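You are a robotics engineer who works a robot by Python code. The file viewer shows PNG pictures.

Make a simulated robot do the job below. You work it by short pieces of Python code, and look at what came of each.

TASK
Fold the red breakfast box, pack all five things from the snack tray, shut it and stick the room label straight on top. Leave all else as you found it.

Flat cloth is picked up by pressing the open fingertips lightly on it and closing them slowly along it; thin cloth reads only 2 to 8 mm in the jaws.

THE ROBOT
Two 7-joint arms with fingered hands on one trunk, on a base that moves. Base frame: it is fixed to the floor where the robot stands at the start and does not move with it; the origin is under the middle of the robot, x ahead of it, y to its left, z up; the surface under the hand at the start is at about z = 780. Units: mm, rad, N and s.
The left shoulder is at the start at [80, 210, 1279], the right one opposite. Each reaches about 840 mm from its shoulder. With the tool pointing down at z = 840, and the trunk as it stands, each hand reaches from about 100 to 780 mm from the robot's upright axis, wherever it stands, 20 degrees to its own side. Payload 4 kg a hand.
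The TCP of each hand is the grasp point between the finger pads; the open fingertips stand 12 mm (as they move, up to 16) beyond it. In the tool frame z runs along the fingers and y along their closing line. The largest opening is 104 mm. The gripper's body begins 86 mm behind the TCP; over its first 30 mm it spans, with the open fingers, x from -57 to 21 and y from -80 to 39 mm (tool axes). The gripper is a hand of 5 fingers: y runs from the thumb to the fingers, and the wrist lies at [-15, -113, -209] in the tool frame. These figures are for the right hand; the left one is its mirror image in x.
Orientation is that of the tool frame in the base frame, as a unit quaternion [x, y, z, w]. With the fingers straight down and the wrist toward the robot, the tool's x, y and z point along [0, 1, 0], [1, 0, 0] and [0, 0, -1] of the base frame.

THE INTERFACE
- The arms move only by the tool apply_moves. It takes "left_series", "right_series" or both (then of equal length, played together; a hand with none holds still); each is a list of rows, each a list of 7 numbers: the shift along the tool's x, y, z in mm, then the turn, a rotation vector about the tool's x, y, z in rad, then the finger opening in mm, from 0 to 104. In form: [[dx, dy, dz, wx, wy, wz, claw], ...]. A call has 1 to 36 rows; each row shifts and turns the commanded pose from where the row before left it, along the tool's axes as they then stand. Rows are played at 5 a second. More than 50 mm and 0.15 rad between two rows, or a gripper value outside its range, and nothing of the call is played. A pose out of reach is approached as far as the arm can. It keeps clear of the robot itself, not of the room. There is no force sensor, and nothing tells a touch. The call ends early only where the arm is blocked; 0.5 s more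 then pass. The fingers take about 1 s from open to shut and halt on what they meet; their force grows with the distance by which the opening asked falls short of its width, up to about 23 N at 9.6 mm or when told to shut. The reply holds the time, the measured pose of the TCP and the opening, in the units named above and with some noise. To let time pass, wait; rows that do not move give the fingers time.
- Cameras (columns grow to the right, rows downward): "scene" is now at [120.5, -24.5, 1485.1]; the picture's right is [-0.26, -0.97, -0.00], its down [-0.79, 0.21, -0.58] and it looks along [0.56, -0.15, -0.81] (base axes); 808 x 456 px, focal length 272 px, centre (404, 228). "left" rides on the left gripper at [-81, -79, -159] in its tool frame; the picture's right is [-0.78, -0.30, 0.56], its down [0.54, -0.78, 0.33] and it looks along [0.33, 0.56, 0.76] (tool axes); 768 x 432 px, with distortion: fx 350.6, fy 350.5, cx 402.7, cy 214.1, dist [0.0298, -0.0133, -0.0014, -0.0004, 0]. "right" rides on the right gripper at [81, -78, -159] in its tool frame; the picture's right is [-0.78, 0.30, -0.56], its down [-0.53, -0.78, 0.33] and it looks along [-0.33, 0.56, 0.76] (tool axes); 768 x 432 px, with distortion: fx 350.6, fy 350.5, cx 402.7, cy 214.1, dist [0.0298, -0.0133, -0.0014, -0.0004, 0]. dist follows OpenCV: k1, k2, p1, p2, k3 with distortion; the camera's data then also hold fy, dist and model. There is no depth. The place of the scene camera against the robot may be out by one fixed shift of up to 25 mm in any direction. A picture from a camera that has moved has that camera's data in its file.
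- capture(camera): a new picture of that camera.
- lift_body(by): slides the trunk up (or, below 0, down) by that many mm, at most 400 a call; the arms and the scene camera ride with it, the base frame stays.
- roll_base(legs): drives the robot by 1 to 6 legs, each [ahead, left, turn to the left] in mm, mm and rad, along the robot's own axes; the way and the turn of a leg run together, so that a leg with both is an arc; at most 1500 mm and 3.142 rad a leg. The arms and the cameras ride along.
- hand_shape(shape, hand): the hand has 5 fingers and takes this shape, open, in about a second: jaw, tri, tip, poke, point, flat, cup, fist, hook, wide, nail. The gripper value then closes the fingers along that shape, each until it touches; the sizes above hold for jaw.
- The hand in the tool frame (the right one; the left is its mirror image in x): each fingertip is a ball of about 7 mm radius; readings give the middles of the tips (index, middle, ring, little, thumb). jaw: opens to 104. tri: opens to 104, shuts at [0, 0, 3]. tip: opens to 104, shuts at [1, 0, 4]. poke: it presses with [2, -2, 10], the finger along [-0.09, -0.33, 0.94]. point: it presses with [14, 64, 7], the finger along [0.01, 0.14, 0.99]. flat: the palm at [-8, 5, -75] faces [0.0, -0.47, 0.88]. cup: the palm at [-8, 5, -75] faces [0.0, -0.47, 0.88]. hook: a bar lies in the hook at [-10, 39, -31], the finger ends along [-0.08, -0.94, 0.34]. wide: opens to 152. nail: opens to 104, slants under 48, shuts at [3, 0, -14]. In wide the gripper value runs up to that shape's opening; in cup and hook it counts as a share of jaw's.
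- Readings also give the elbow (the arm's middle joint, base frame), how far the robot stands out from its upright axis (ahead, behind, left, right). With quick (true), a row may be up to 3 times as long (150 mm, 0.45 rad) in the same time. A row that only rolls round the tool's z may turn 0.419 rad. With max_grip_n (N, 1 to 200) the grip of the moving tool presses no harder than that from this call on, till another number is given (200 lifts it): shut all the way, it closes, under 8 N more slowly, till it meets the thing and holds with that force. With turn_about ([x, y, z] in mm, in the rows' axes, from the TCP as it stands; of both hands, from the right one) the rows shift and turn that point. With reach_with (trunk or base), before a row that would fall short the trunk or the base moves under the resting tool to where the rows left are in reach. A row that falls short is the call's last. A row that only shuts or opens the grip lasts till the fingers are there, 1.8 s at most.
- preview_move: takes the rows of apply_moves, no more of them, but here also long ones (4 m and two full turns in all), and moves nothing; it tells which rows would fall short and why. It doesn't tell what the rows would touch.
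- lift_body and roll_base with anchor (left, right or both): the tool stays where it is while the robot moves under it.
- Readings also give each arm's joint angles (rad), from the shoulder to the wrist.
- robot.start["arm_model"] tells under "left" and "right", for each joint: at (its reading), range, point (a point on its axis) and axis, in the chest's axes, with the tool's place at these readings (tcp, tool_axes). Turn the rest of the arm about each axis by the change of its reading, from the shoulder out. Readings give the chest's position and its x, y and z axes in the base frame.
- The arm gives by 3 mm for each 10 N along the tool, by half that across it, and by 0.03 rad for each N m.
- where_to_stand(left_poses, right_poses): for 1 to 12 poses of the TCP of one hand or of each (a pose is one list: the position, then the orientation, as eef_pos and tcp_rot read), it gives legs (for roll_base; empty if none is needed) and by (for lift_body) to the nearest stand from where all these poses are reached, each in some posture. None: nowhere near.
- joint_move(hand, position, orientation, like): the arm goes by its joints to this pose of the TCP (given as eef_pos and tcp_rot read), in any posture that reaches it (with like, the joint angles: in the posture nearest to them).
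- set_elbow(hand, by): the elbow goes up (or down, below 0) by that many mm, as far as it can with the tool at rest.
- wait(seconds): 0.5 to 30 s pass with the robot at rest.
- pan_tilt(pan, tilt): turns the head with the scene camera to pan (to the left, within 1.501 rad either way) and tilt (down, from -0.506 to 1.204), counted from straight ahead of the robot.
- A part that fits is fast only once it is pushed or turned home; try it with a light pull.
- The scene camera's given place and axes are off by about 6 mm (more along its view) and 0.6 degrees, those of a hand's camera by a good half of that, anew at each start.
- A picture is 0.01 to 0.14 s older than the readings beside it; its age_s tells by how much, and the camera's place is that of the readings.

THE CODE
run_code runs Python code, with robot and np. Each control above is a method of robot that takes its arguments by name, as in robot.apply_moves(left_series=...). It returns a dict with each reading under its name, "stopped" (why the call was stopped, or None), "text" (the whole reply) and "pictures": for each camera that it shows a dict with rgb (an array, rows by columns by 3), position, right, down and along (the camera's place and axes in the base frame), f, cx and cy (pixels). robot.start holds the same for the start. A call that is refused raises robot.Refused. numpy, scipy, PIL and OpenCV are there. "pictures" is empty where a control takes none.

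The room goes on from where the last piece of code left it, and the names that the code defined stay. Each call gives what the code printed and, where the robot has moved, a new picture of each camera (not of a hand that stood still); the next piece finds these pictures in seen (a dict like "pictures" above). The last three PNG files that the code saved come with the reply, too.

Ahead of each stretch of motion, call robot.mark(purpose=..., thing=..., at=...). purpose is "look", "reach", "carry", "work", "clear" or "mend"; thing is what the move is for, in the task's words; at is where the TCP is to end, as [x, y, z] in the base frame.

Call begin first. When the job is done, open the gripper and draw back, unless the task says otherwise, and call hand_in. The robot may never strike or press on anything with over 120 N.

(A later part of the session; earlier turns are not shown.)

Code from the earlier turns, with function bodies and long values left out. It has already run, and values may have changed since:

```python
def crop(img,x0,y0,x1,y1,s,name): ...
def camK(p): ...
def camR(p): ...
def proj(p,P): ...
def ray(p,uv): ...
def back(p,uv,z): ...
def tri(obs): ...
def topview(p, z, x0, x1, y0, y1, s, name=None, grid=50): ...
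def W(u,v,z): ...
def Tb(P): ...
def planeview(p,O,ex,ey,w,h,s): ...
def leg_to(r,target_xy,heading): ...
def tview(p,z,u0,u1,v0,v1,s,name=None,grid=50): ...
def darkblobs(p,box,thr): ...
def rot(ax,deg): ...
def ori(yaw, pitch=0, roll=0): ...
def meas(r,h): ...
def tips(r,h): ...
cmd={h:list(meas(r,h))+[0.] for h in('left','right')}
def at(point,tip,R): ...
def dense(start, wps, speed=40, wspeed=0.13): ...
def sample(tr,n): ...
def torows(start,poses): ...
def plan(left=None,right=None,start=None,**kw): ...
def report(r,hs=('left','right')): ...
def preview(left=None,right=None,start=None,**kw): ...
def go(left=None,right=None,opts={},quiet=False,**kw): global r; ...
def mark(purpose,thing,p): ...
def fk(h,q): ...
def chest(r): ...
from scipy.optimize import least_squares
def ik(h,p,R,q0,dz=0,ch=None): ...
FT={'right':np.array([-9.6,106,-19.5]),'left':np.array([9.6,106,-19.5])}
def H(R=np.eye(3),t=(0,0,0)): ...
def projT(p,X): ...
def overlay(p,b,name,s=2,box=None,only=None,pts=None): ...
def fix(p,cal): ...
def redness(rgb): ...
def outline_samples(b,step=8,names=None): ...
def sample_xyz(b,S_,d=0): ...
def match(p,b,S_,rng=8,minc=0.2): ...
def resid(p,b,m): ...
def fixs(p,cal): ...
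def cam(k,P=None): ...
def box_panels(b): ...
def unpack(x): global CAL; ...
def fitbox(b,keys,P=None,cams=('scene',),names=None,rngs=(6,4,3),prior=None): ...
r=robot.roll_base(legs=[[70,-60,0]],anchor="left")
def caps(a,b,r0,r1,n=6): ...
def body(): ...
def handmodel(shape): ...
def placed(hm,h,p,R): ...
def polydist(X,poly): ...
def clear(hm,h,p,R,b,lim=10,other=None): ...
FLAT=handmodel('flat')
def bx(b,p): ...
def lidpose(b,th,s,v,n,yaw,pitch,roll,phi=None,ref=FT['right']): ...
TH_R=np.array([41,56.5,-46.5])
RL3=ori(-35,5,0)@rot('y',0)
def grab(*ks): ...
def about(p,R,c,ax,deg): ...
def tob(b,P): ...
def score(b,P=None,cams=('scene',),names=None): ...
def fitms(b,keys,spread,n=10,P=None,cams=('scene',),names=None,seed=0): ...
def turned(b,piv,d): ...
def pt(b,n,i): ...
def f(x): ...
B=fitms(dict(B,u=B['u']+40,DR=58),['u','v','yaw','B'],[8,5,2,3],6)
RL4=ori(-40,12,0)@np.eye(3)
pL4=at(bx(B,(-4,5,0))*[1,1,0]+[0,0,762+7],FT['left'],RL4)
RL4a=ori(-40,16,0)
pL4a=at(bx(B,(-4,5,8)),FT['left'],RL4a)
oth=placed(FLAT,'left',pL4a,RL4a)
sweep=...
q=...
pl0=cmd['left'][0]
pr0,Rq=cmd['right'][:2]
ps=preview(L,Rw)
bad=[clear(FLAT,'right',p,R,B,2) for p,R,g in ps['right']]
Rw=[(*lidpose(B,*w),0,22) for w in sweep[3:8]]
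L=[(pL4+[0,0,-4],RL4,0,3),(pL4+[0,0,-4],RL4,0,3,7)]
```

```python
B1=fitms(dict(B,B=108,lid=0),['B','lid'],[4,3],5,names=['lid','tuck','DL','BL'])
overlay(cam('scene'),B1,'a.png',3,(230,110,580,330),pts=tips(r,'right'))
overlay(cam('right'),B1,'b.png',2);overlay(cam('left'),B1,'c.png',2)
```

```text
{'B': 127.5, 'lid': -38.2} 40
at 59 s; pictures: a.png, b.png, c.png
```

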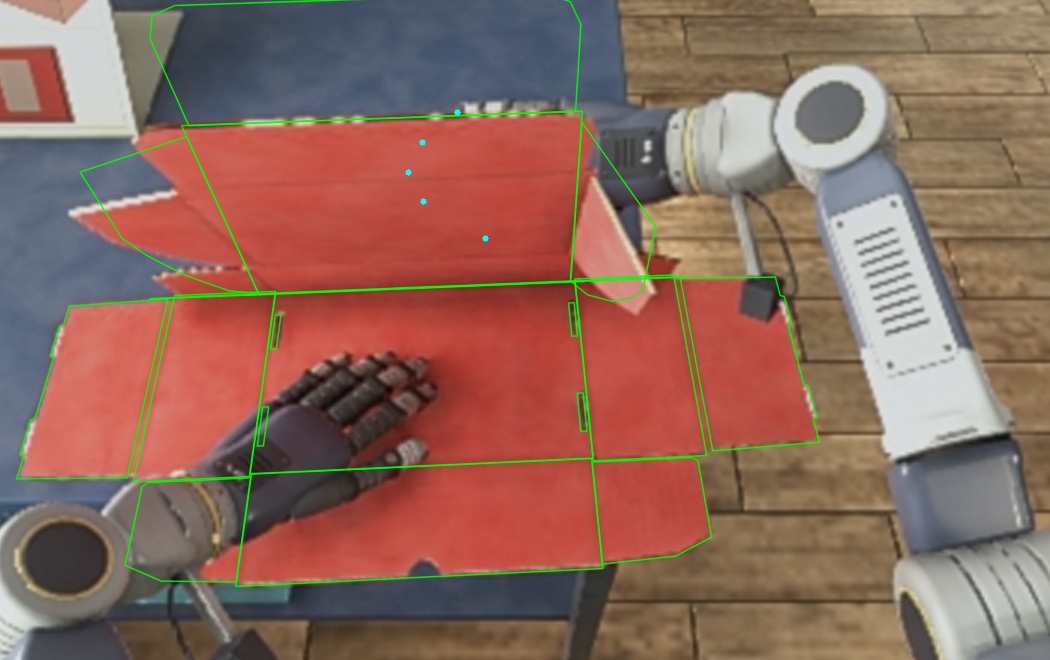

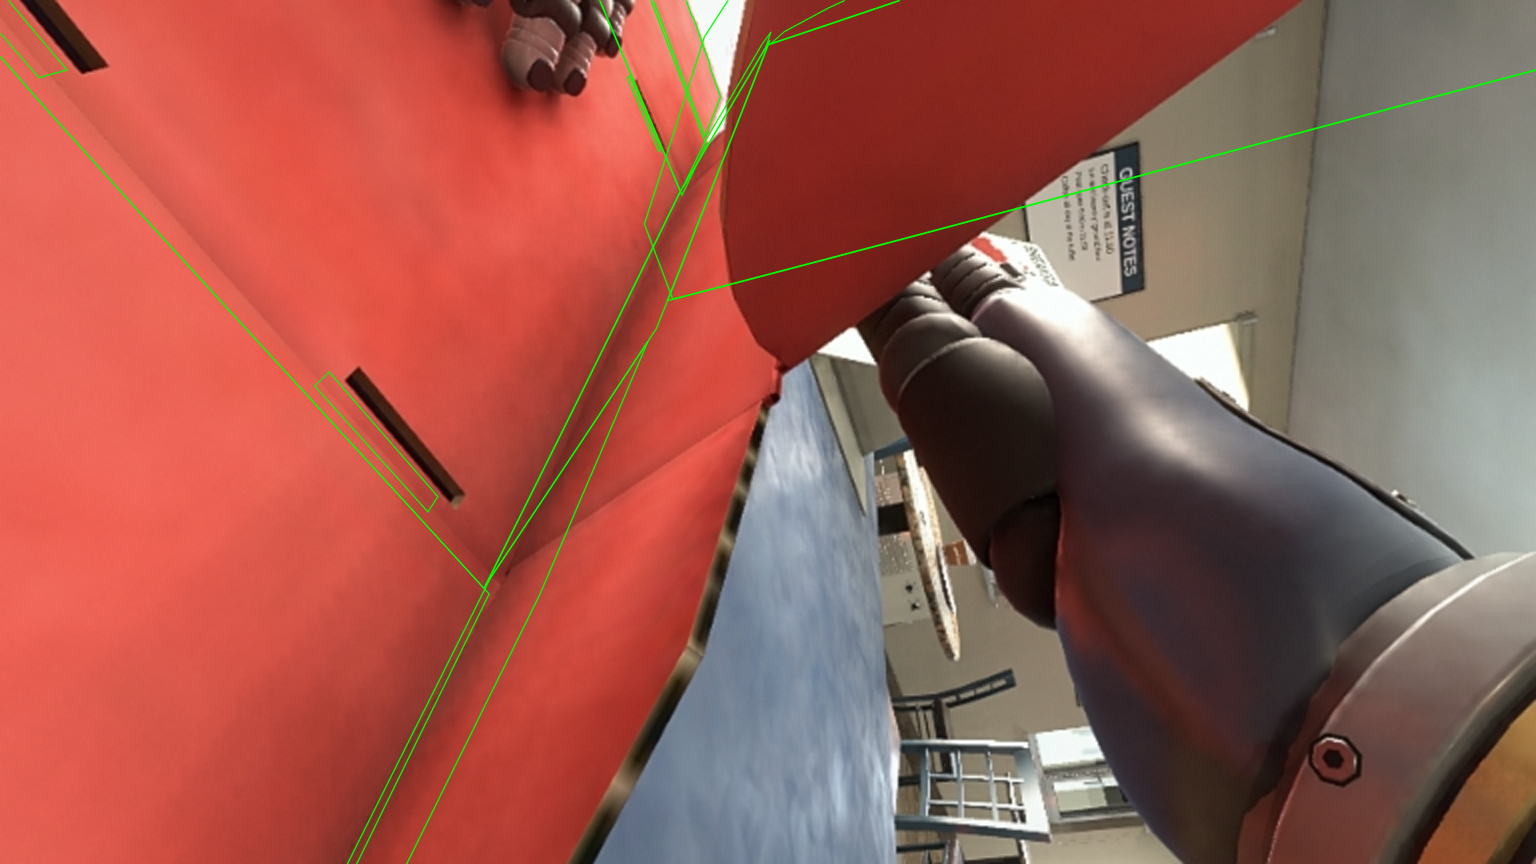

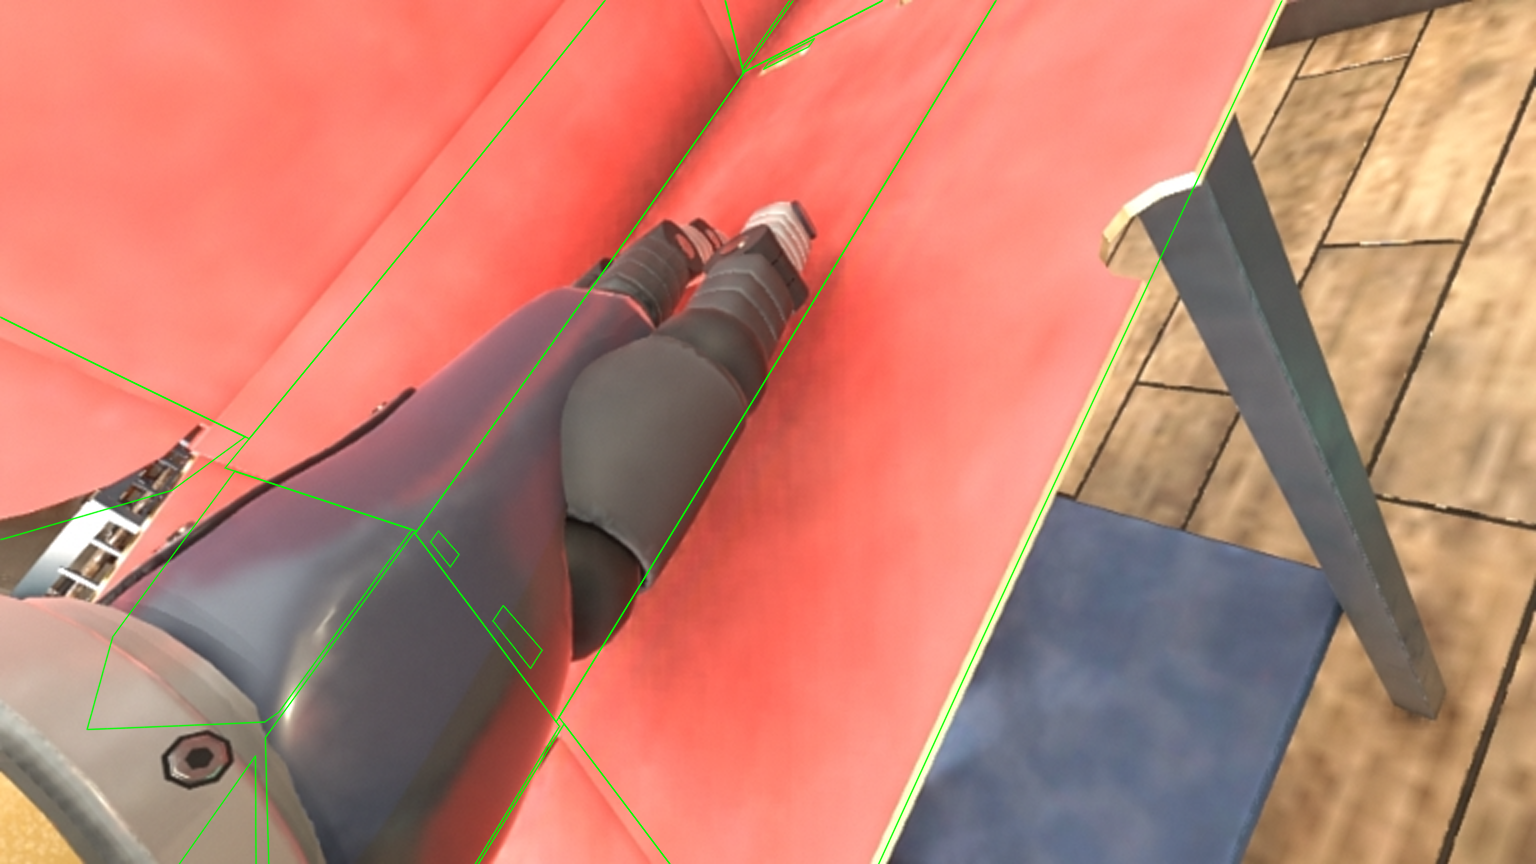

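```python
sweep[-1]=(157,88,-55,-9,88,19,0,4,TH_R)
Rw=[(*lidpose(B,*w),0,16) for w in sweep[8:]]
ps=preview(None,Rw)
mark("work","red breakfast box back wall",Rw[-1][0]);go(None,Rw);report(r,['left'])
```

```text
7 every row is in reach
right fingertips at the last pose, as now bent (base frame): [[436.0, -723.0, 818.0], [460.0, -721.0, 819.0], [477.0, -736.0, 820.0], [489.0, -768.0, 824.0], [395.0, -756.0, 825.0]]
rows 7
t 60.5 stopped None
right tcp [   9.6 -200.   772.7] err [ 1.4 -2.5  8.2] roterr [ 1.4  1.6 -1.1] gap 96.1 q [0.25, 0.6, -0.482, 1.159, 1.244, -1.449, -1.388] elbow [-270. -443.  872.]
   tips [[-2.6, -117.6, 828.2], [18.5, -107.1, 829.4], [40.2, -117.3, 829.9], [61.0, -143.7, 832.9], [-26.1, -161.2, 840.6]]
   tool [[10.7, 96.7, -23.5], [-10.3, 106.8, -20.1], [-32.1, 97.3, -23.2], [-53.3, 73.5, -34.4], [33.2, 60.3, -51.4]]
t 60.5 stopped None
left tcp [-125.6  -44.2  738.3] err [ 5.  -0.7 14.4] roterr [-2.7 -4.2  0.5] gap 0.0 q [0.616, -0.349, -0.25, 2.011, 0.766, -1.243, -1.194] elbow [-524.  -40.  857.]
   tips [[-68.2, -108.0, 788.1], [-44.9, -97.3, 789.2], [-39.6, -74.3, 789.2], [-42.6, -42.4, 796.0], [-120.9, -101.4, 798.7]]
   tool [[-12.2, 95.7, -23.0], [10.9, 106.6, -20.5], [32.0, 96.5, -23.4], [54.8, 76.8, -36.3], [-40.5, 56.0, -46.5]]
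at 61 s; pictures: scene, right, left
```

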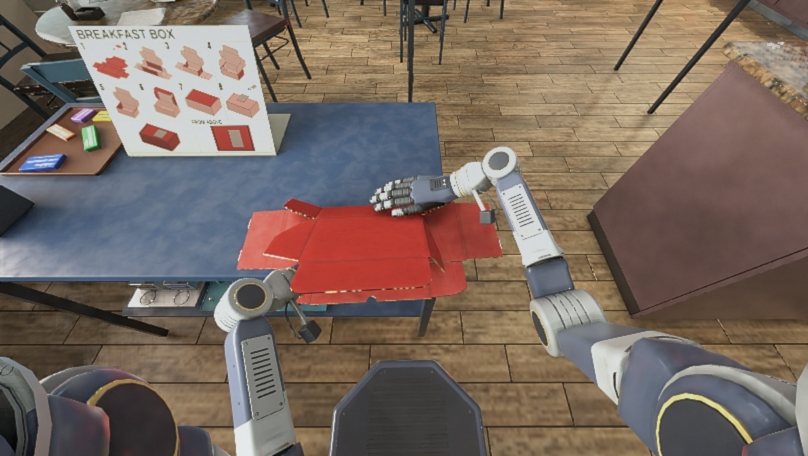

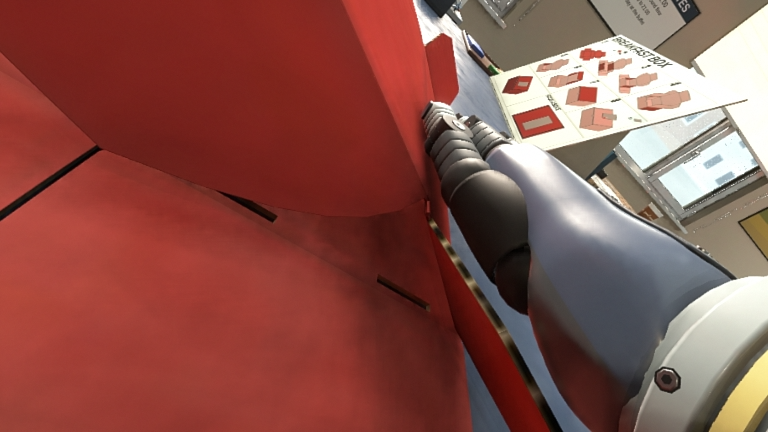

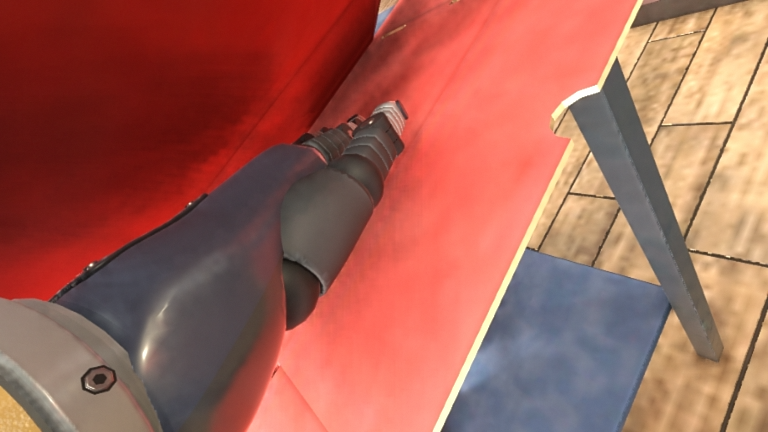

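```python
P11=dict(seen)
def fitpts(b,keys,obs,P=None,prior=0.02):
    x0=np.array([b.get(k,0.) for k in keys],float)
    def f(x):
        bb=dict(b,**dict(zip(keys,x)));PP=box_panels(bb)
        return np.r_[np.concatenate([projT(cam(c,P),PP[n][i])[0]-np.array(uv) for c,n,i,uv in obs]),(x-x0)*prior]
    s=least_squares(f,x0);print(dict(zip(keys,s.x.round(1).tolist())),s.fun[:2*len(obs)].round(1));return dict(b,**dict(zip(keys,s.x.tolist())))
best=max(((score(dict(B,B=a,lid=l),names=['lid','tuck','DL','BL']),a,l) for a in np.arange(125,160,1.) for l in (-4,-2,0,2,4)));print(best)
B1=dict(B,B=best[1],lid=best[2])
overlay(cam('scene'),B1,'a.png',4,(230,150,530,330),pts=tips(r,'right'))
overlay(cam('right'),B1,'b.png',2);overlay(cam('left'),B1,'c.png',2)
```

```text
(np.float64(46.0273895581096), np.float64(127.0), 0)
at 61 s; pictures: a.png, b.png, c.png
```

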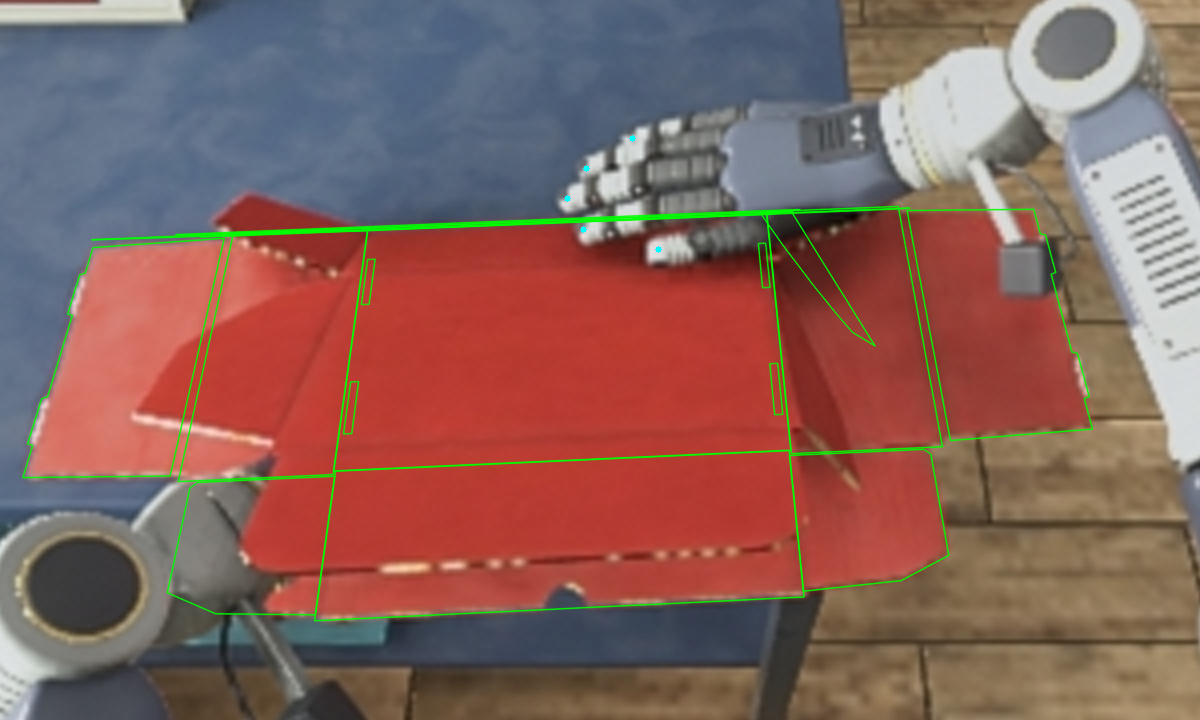

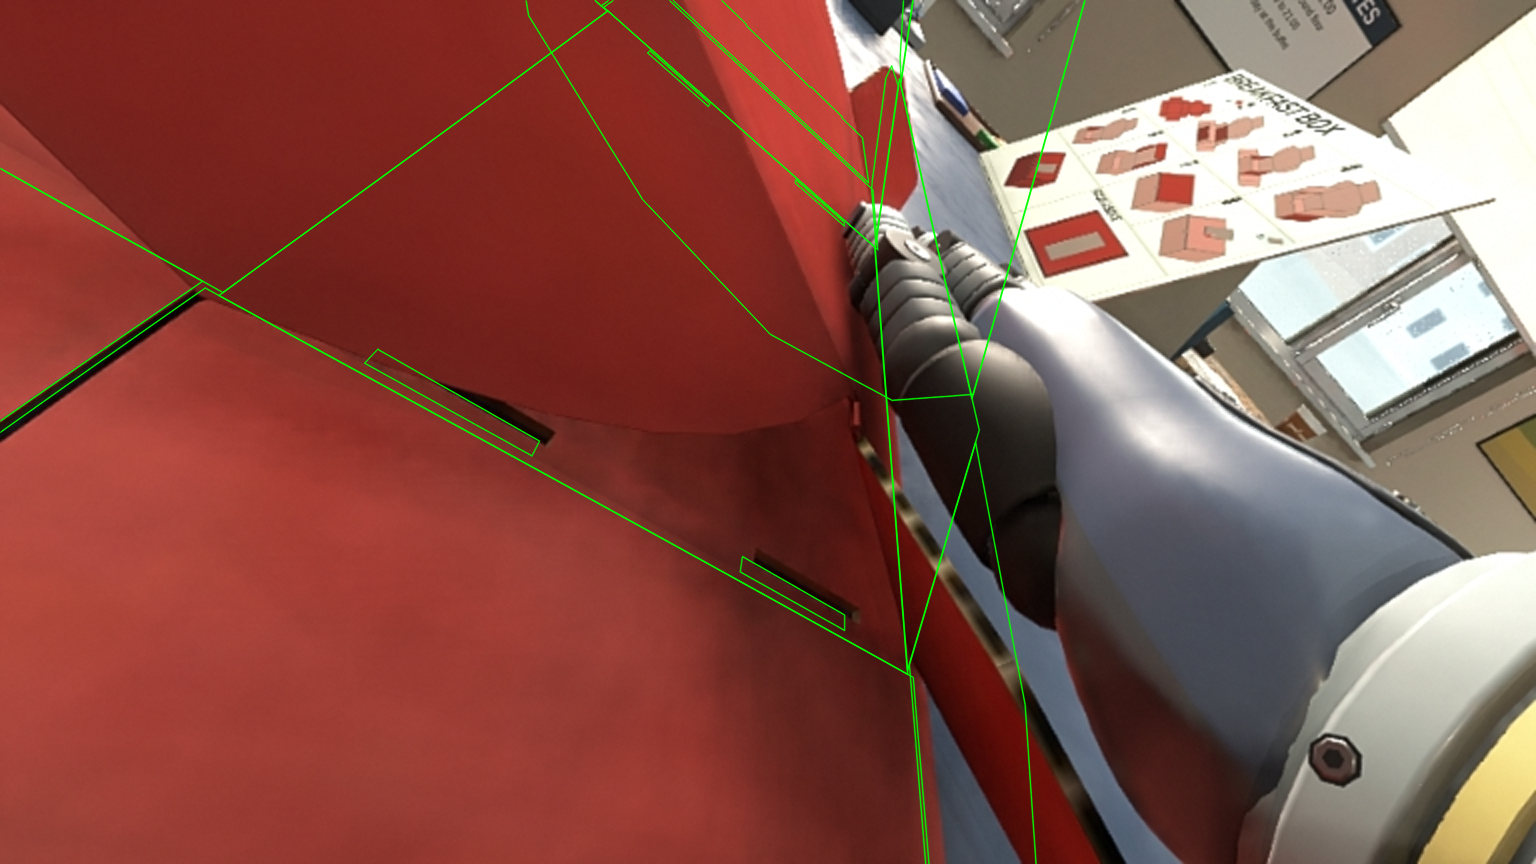

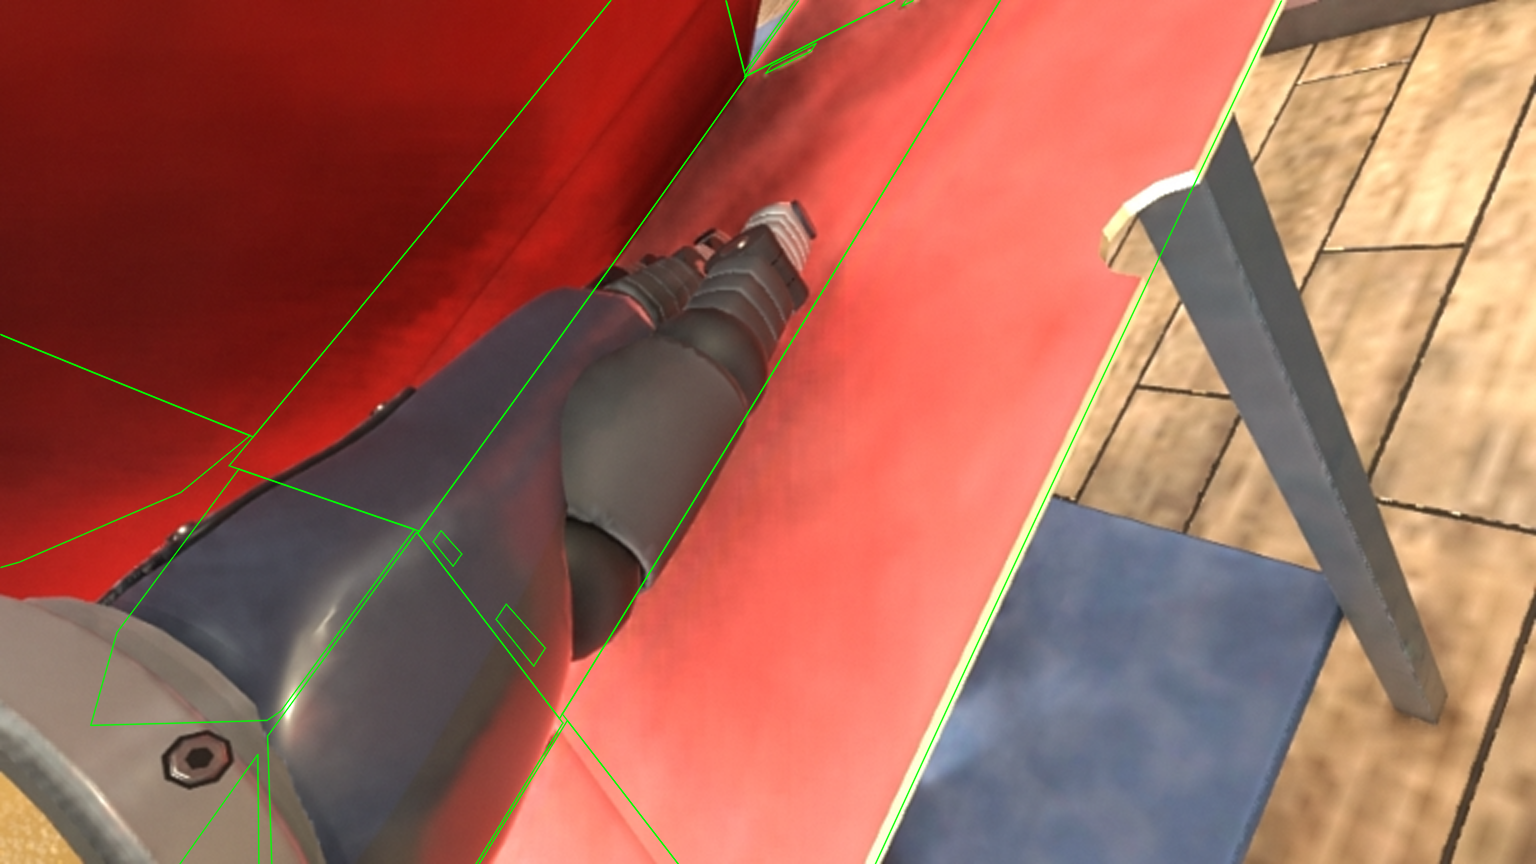

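```python
z4=lambda x,y:(230+x/4-.5,150+y/4-.5)
obs=[('scene','DL',5,z4(133,416)),('scene','lid',2,z4(272,448)),('scene','lid',1,z4(803,428)),('scene','DR',5,z4(858,490)),('scene','BL',3,z4(214,222)),('scene','BL',2,z4(247,193)),('scene','tuck',4,z4(275,571))]
B1=fitpts(dict(B,B=142,lid=0,BL=-30),['B','lid','DR','BL','tuck'],obs)
B1['BR']=B1['BL']
overlay(cam('scene'),B1,'a.png',4,(230,150,530,330),pts=tips(r,'right'))
overlay(cam('right'),B1,'b.png',2,only=['B','BR','BL','lid','DR']);overlay(cam('left'),B1,'c.png',2,only=['B','BR','BL','lid','DR'])
```

```text
{'B': 145.6, 'lid': 6.5, 'DR': 60.2, 'BL': -23.3, 'tuck': 0.5} [-1.7 -0.1 -2.   1.  -1.9  0.  -0.1 -0.1 -2.1 -0.3 -1.4 -0.6 -2.2  0.7]
at 61 s; pictures: a.png, b.png, c.png
```

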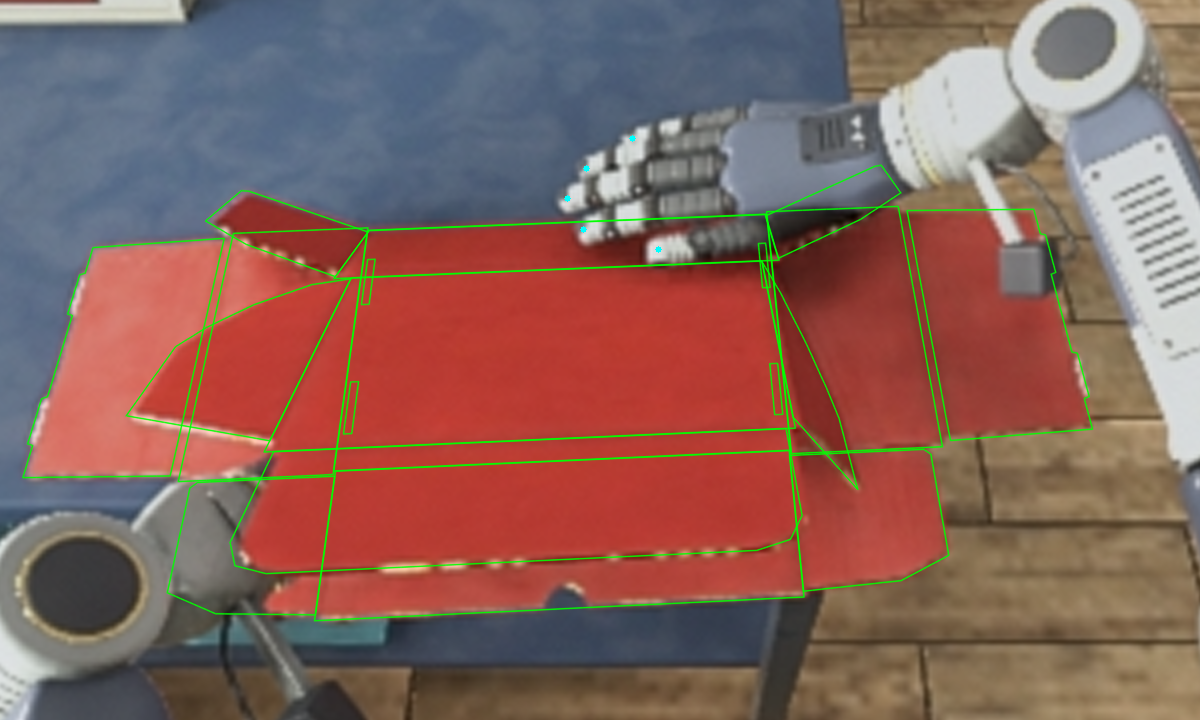

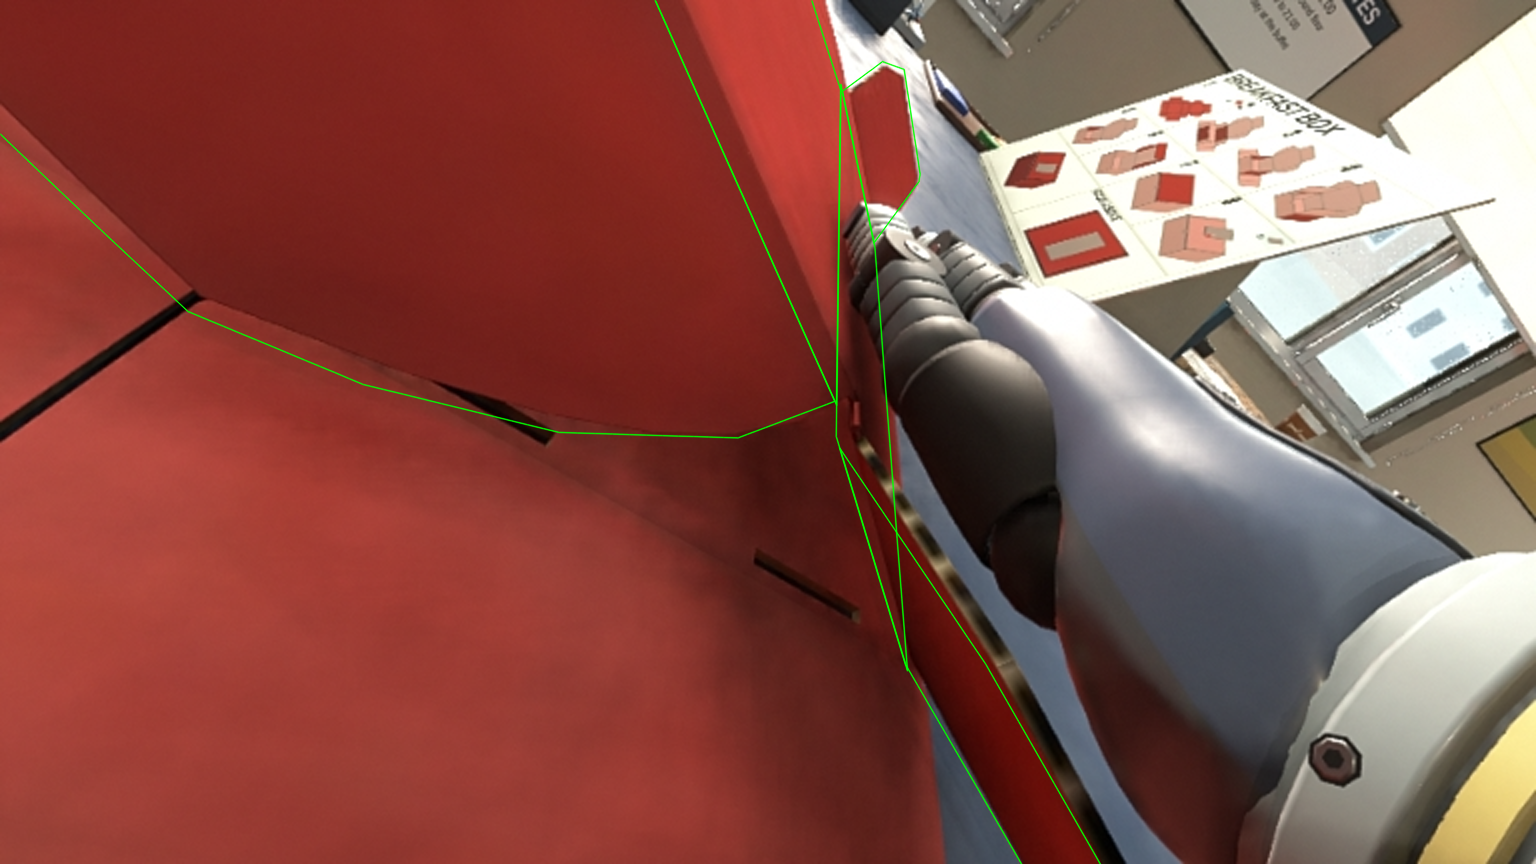

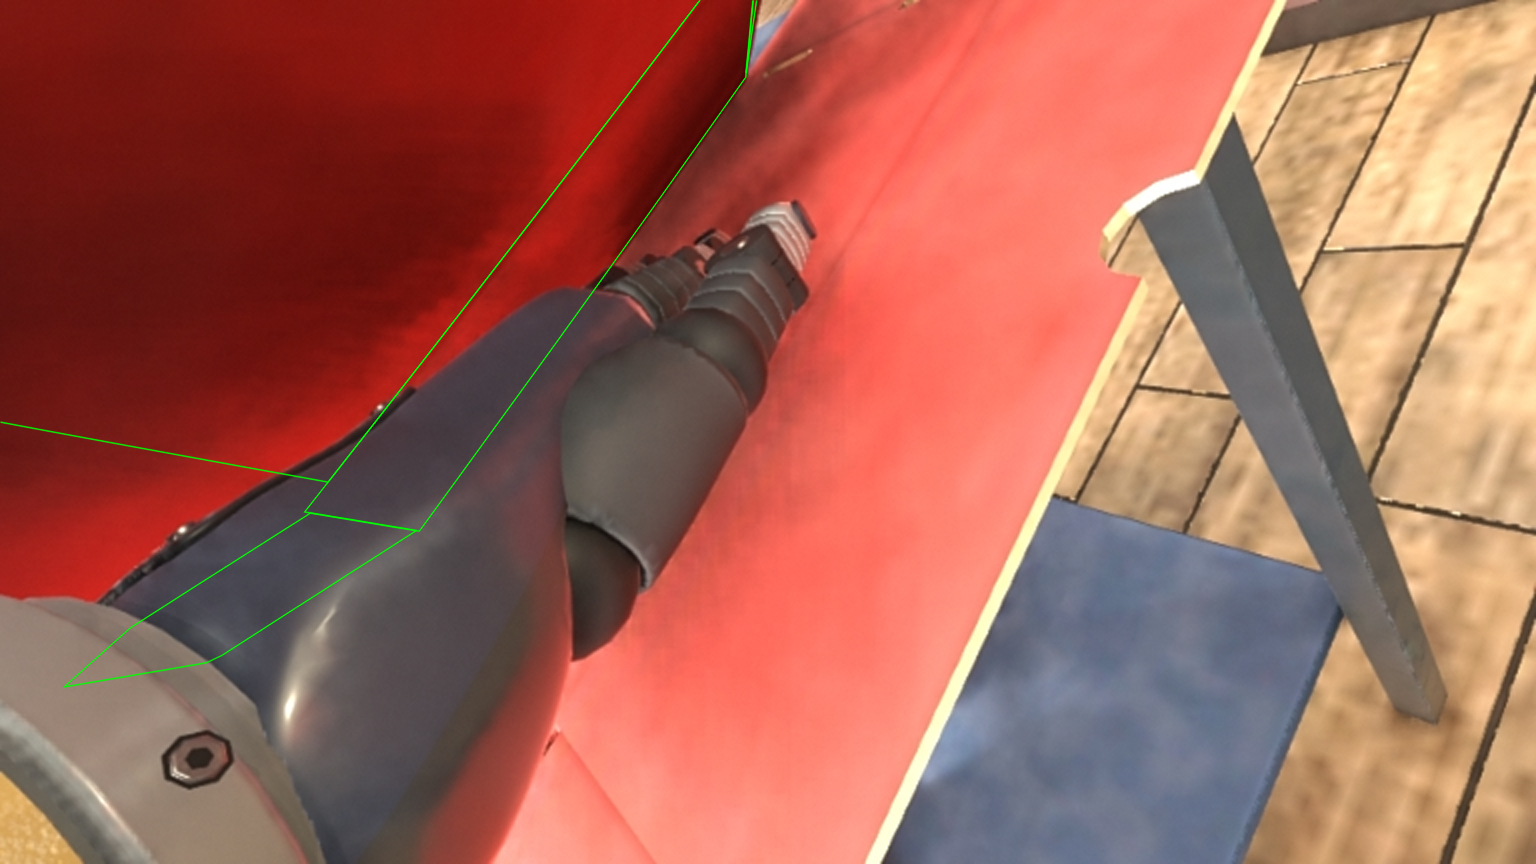

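```python
Rw=[(*lidpose(B,*w),0,22) for w in sweep[4:9][::-1]]
mark("clear","red breakfast box back wall",Rw[-1][0]);go(None,Rw);
```

```text
rows 10
t 63.2 stopped None
right tcp [ 176.7 -189.8  842.6] err [ 2.1 -0.3  1.9] roterr [0.  0.1 0.1] gap 96.1 q [0.119, 0.815, -0.325, 0.827, 1.461, -1.105, -2.175] elbow [-218. -424.  911.]
   tips [[128.7, -112.9, 885.1], [143.4, -103.8, 901.1], [159.6, -115.2, 914.6], [173.9, -143.0, 927.6], [103.3, -157.4, 864.8]]
   tool [[10.7, 96.7, -23.5], [-10.3, 106.8, -20.1], [-32.1, 97.3, -23.2], [-53.3, 73.5, -34.4], [39.9, 56.1, -46.8]]
at 63 s; pictures: scene, right
```

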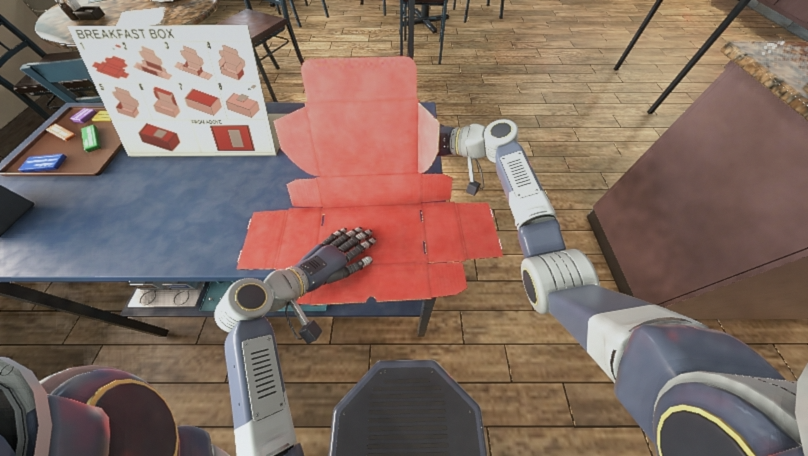

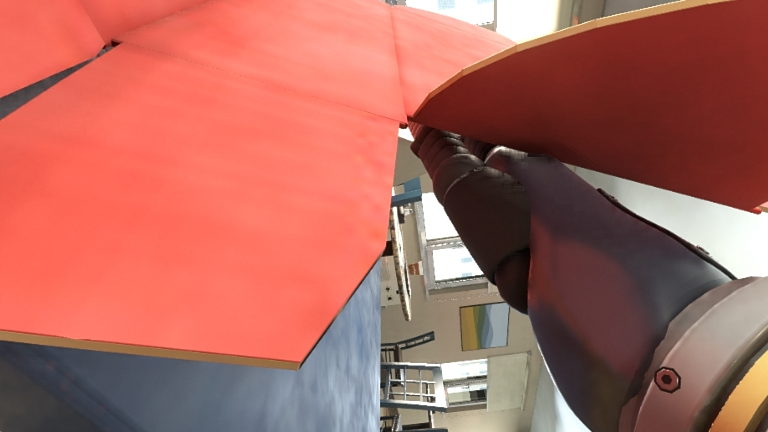

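```python
P12=dict(seen)
B1=fitms(dict(B,B=58,lid=0,BL=-8,BR=-8),['B','lid'],[4,3],5,names=['lid','tuck','DL'])
B1=fitbox(B1,['u','v','yaw','B','lid','DR','BL','BR'],rngs=(4,3))
overlay(cam('scene'),B1,'a.png',3,(230,40,580,330),pts=tips(r,'right'))
overlay(cam('right'),B1,'b.png',2)
print(clear(FLAT,'right',*meas(r,'right'),B1,25))
```

```text
{'B': 66.1, 'lid': 0.4} 42
{'u': -43.3, 'v': -105.7, 'yaw': 2.5, 'B': 67.4, 'lid': -0.1, 'DR': 51.3, 'BL': -6.4, 'BR': -11.0} [(267, np.float64(0.41))]
['thenar/B 19', 'thenar/BR 21', 'thenar/lid 11', 'thenar/DR 11']
at 63 s; pictures: a.png, b.png
```

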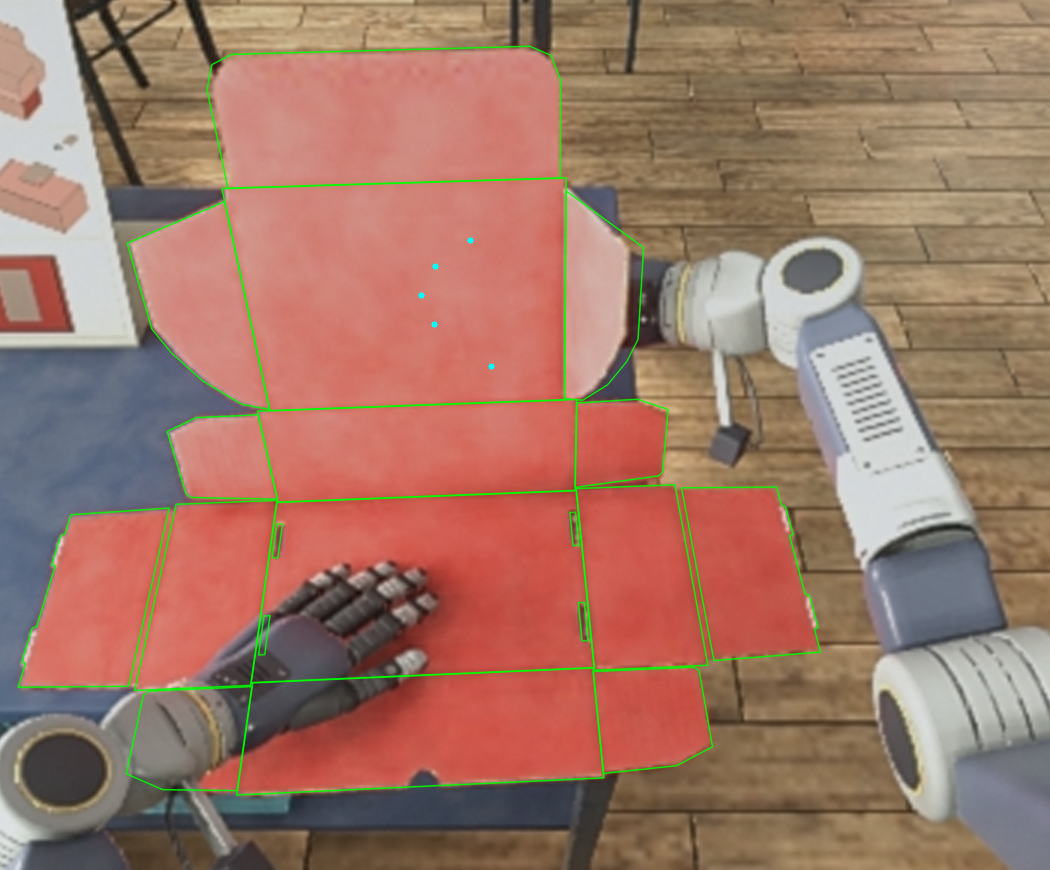

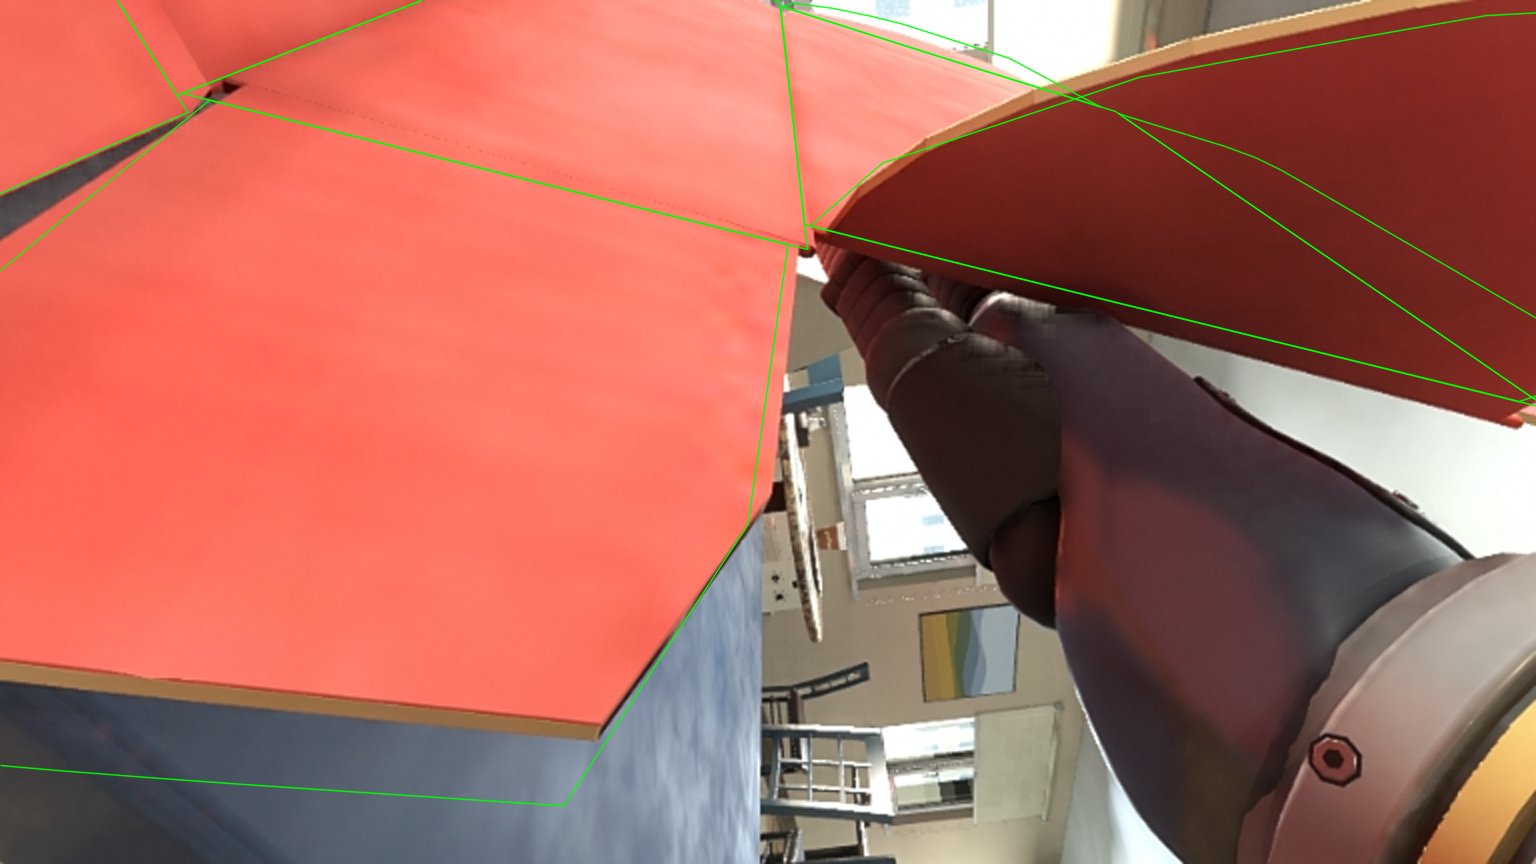

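```python
B=dict(B1,DR=58,B=65,lid=0)
def jaw(g):
    t=g/104.;bul=4*t*(1-t)*4.5
    o=np.array([[6,59,3],[-11,59,4],[-28,60,0],[-43,57,-19],[0,-60,2.]]);s=np.array([[6,7,4],[-11,7,4],[-27,8,0],[-42,10,-12],[0,-8,3.]])
    return s+(o-s)*t+[0,0,bul]
def frontpose(b,th,s,v,n,yaw,pitch,roll=0,ref=FT['right']):
    t=np.radians(th);tip=bx(b,(-81.4-s*np.cos(t)+n*np.sin(t),v,s*np.sin(t)+n*np.cos(t)))
    R=ori(b['yaw']+yaw,pitch,roll);return at(tip,ref,R),R
RLh=ori(B['yaw']-90,0,0);pLh=bx(B,(18,-5,15.5));JL=handmodel(jaw(50));oth=placed(JL,'left',pLh,RLh)
fs=[(0,108,-45,-10,28,-5),(0,60,-40,-34,28,-5),(12,60,-40,-20,28,-5),(30,62,-40,-11,28,-5),(55,62,-40,-10,28,-5),(85,62,-40,-10,28,-5),(115,62,-40,-10,28,-8),(140,62,-40,-10,28,-12)]
q=np.array(r['right_joint angles'])
for w in fs:
    p,R=frontpose(B,*w)
    for _ in range(3): q,e,pts=ik('right',p,R,q)
    bb=dict(B,F=w[0])
    print(w[:4],(p+R@FT['right']).round(),q.round(2),round(e,1),np.linalg.norm(pts[5]-pts[1]).round(),clear(FLAT,'right',p,R,bb,8,oth),'L:',[c for c in clear(JL,'left',pLh,RLh,bb,15) if 'base' not in c and 'TABLE' not in c])
print(ik('left',pLh,RLh,np.array(r['left_joint angles']))[:2])
```

```text
Traceback (most recent call last):
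  File "code52", line 10, in <module>
    RLh=ori(B['yaw']-90,0,0);pLh=bx(B,(18,-5,15.5));JL=handmodel(jaw(50));oth=placed(JL,'left',pLh,RLh)
                                                       ~~~~~~~~~^^^^^^^^^
  File "code20", line 14, in handmodel
    if shape=='flat':
       ^^^^^^^^^^^^^
ValueError: The truth value of an array with more than one element is ambiguous. Use a.any() or a.all()
at 63 s; pictures: none, as the robot has not moved
```

```python
JM=lambda g:handmodel(jaw(g).tolist())
JL=JM(50);oth=placed(JL,'left',pLh,RLh)
fs=[(0,108,-45,-10,28,-5),(0,60,-40,-34,28,-5),(12,60,-40,-20,28,-5),(30,62,-40,-11,28,-5),(55,62,-40,-10,28,-5),(85,62,-40,-10,28,-5),(115,62,-40,-10,28,-8),(140,62,-40,-10,28,-12)]
q=np.array(r['right_joint angles'])
for w in fs:
    p,R=frontpose(B,*w)
    for _ in range(3): q,e,pts=ik('right',p,R,q)
    bb=dict(B,F=w[0])
    print(w[:4],(p+R@FT['right']).round(),q.round(2),round(e,1),np.linalg.norm(pts[5]-pts[1]).round(),clear(FLAT,'right',p,R,bb,8,oth),'L:',[c for c in clear(JL,'left',pLh,RLh,bb,15) if 'base' not in c and 'TABLE' not in c])
print(ik('left',pLh,RLh,np.array(r['left_joint angles']))[:2])
```

```text
(0, 108, -45, -10) [-231. -159.  771.] [ 0.27 -1.13 -0.78  2.33 -0.52 -0.86 -0.34] 0.0 199.0 [] L: []
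(0, 60, -40, -34) [-183. -152.  747.] [ 0.42 -0.91 -0.81  2.22 -0.4  -0.99 -0.4 ] 0.0 231.0 ['little/F -6'] L: []
(12, 60, -40, -20) [-186. -152.  774.] [ 0.44 -0.94 -0.89  2.29 -0.47 -1.06 -0.4 ] 0.0 211.0 ['ring/F -8'] L: []
(30, 62, -40, -11) [-182. -152.  803.] [ 0.5  -0.94 -1.01  2.35 -0.55 -1.16 -0.41] 0.0 193.0 ['ring/F -8'] L: []
(55, 62, -40, -10) [-167. -151.  826.] [ 0.64 -0.91 -1.16  2.38 -0.6  -1.3  -0.46] 0.0 186.0 ['ring/F -3'] L: []
(85, 62, -40, -10) [-138. -150.  842.] [ 0.86 -0.88 -1.33  2.35 -0.61 -1.42 -0.54] 0.0 194.0 ['ring/F -2'] L: []
(115, 62, -40, -10) [-106. -148.  842.] [ 1.14 -0.89 -1.5   2.25 -0.66 -1.53 -0.64] 0.0 222.0 ['ring/F 1'] L: []
(140, 62, -40, -10) [ -82. -147.  829.] [ 1.32 -0.92 -1.59  2.13 -0.72 -1.58 -0.68] 0.0 255.0 ['middle/F 2', 'ring/OTHER 32'] L: []
(array([ 0.22740337,  0.59211206, -0.42208291,  1.42846342,  0.87888669,
       -1.73355019, -1.12209611]), np.float64(0.010357008587748497))
at 63 s; pictures: none, as the robot has not moved
```

```python
pr0,Rq=cmd['right'][:2];t0=pr0+Rq@FT['right']
R1=rot('z',-4)@Rq;R2=ori(62,8,-12);R3=ori(45,0,0)
Rw=[(at(t0+[4,-90,-2],FT['right'],R1),R1,0,30),(at(bx(B,(150,-235,118)),FT['right'],R2),R2,0,40),(at(bx(B,(-20,-215,95)),FT['right'],R3),R3,0,45)]
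ps=preview(None,Rw);oth=placed(FLAT,'left',*meas(r,'left'))
bad=[clear(FLAT,'right',p,R,B,3,oth) for p,R,g in ps['right']];print(bad)
if not any(bad):
    mark("reach","red breakfast box front wall",Rw[-1][0]);go(None,Rw)
    r=robot.lift_body(by=100,anchor="right")
    r=robot.hand_shape(shape="jaw",hand="left");report(r)
```

```text
17 every row is in reach
right fingertips at the last pose, as now bent (base frame): [[304.0, -887.0, 882.0], [323.0, -903.0, 878.0], [324.0, -926.0, 881.0], [312.0, -956.0, 892.0], [256.0, -878.0, 905.0]]
[[], [], [], [], [], [], [], [], [], [], [], [], [], [], [], [], []]
rows 17
t 68.0 stopped None
right tcp [-134.5 -389.1  858.6] err [1.2 0.4 1.8] roterr [-0.3  0.1 -0.1] gap 96.1 q [0.791, 0.241, -0.454, 2.192, 0.735, -1.958, -0.668] elbow [-388. -441.  833.]
   tips [[-73.5, -313.1, 881.6], [-51.5, -320.9, 878.2], [-42.9, -343.0, 881.4], [-42.4, -374.8, 894.4], [-122.9, -321.0, 905.0]]
   tool [[10.7, 96.7, -23.5], [-10.3, 106.8, -20.1], [-32.1, 97.3, -23.2], [-55.0, 75.1, -36.0], [39.9, 56.1, -46.8]]
t 71.0 stopped None
left tcp [-129.   -42.2  828.4] err [  1.5   1.3 104.5] roterr [-1.  -1.4  0.5] gap 100.1 q [0.627, -0.335, -0.281, 2.005, 0.698, -1.26, -1.148] elbow [-521.  -40.  953.]
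   tips [[-86.5, -85.1, 841.4], [-74.1, -73.0, 839.4], [-59.6, -62.1, 846.0], [-59.5, -42.0, 863.7], [-173.1, -18.0, 812.0]]
   tool [[-6.0, 61.5, 1.6], [11.2, 62.8, 4.1], [28.9, 68.5, -1.3], [44.5, 60.3, -21.5], [-9.4, -51.9, 4.2]]
right tcp [-134.6 -389.1  858.1] err [1.  0.5 1.3] roterr [-0.3  0.2 -0.1] gap 96.1 q [0.867, -0.061, -0.471, 2.035, 0.564, -1.684, -1.031] elbow [-446. -372.  929.]
   tips [[-73.6, -313.1, 881.0], [-51.6, -320.8, 877.6], [-43.0, -343.0, 880.8], [-42.5, -374.8, 893.7], [-122.9, -320.9, 904.5]]
   tool [[10.7, 96.7, -23.5], [-10.3, 106.8, -20.1], [-32.1, 97.3, -23.2], [-55.0, 75.1, -36.0], [39.9, 56.1, -46.8]]
at 71 s; pictures: scene, right, left
```

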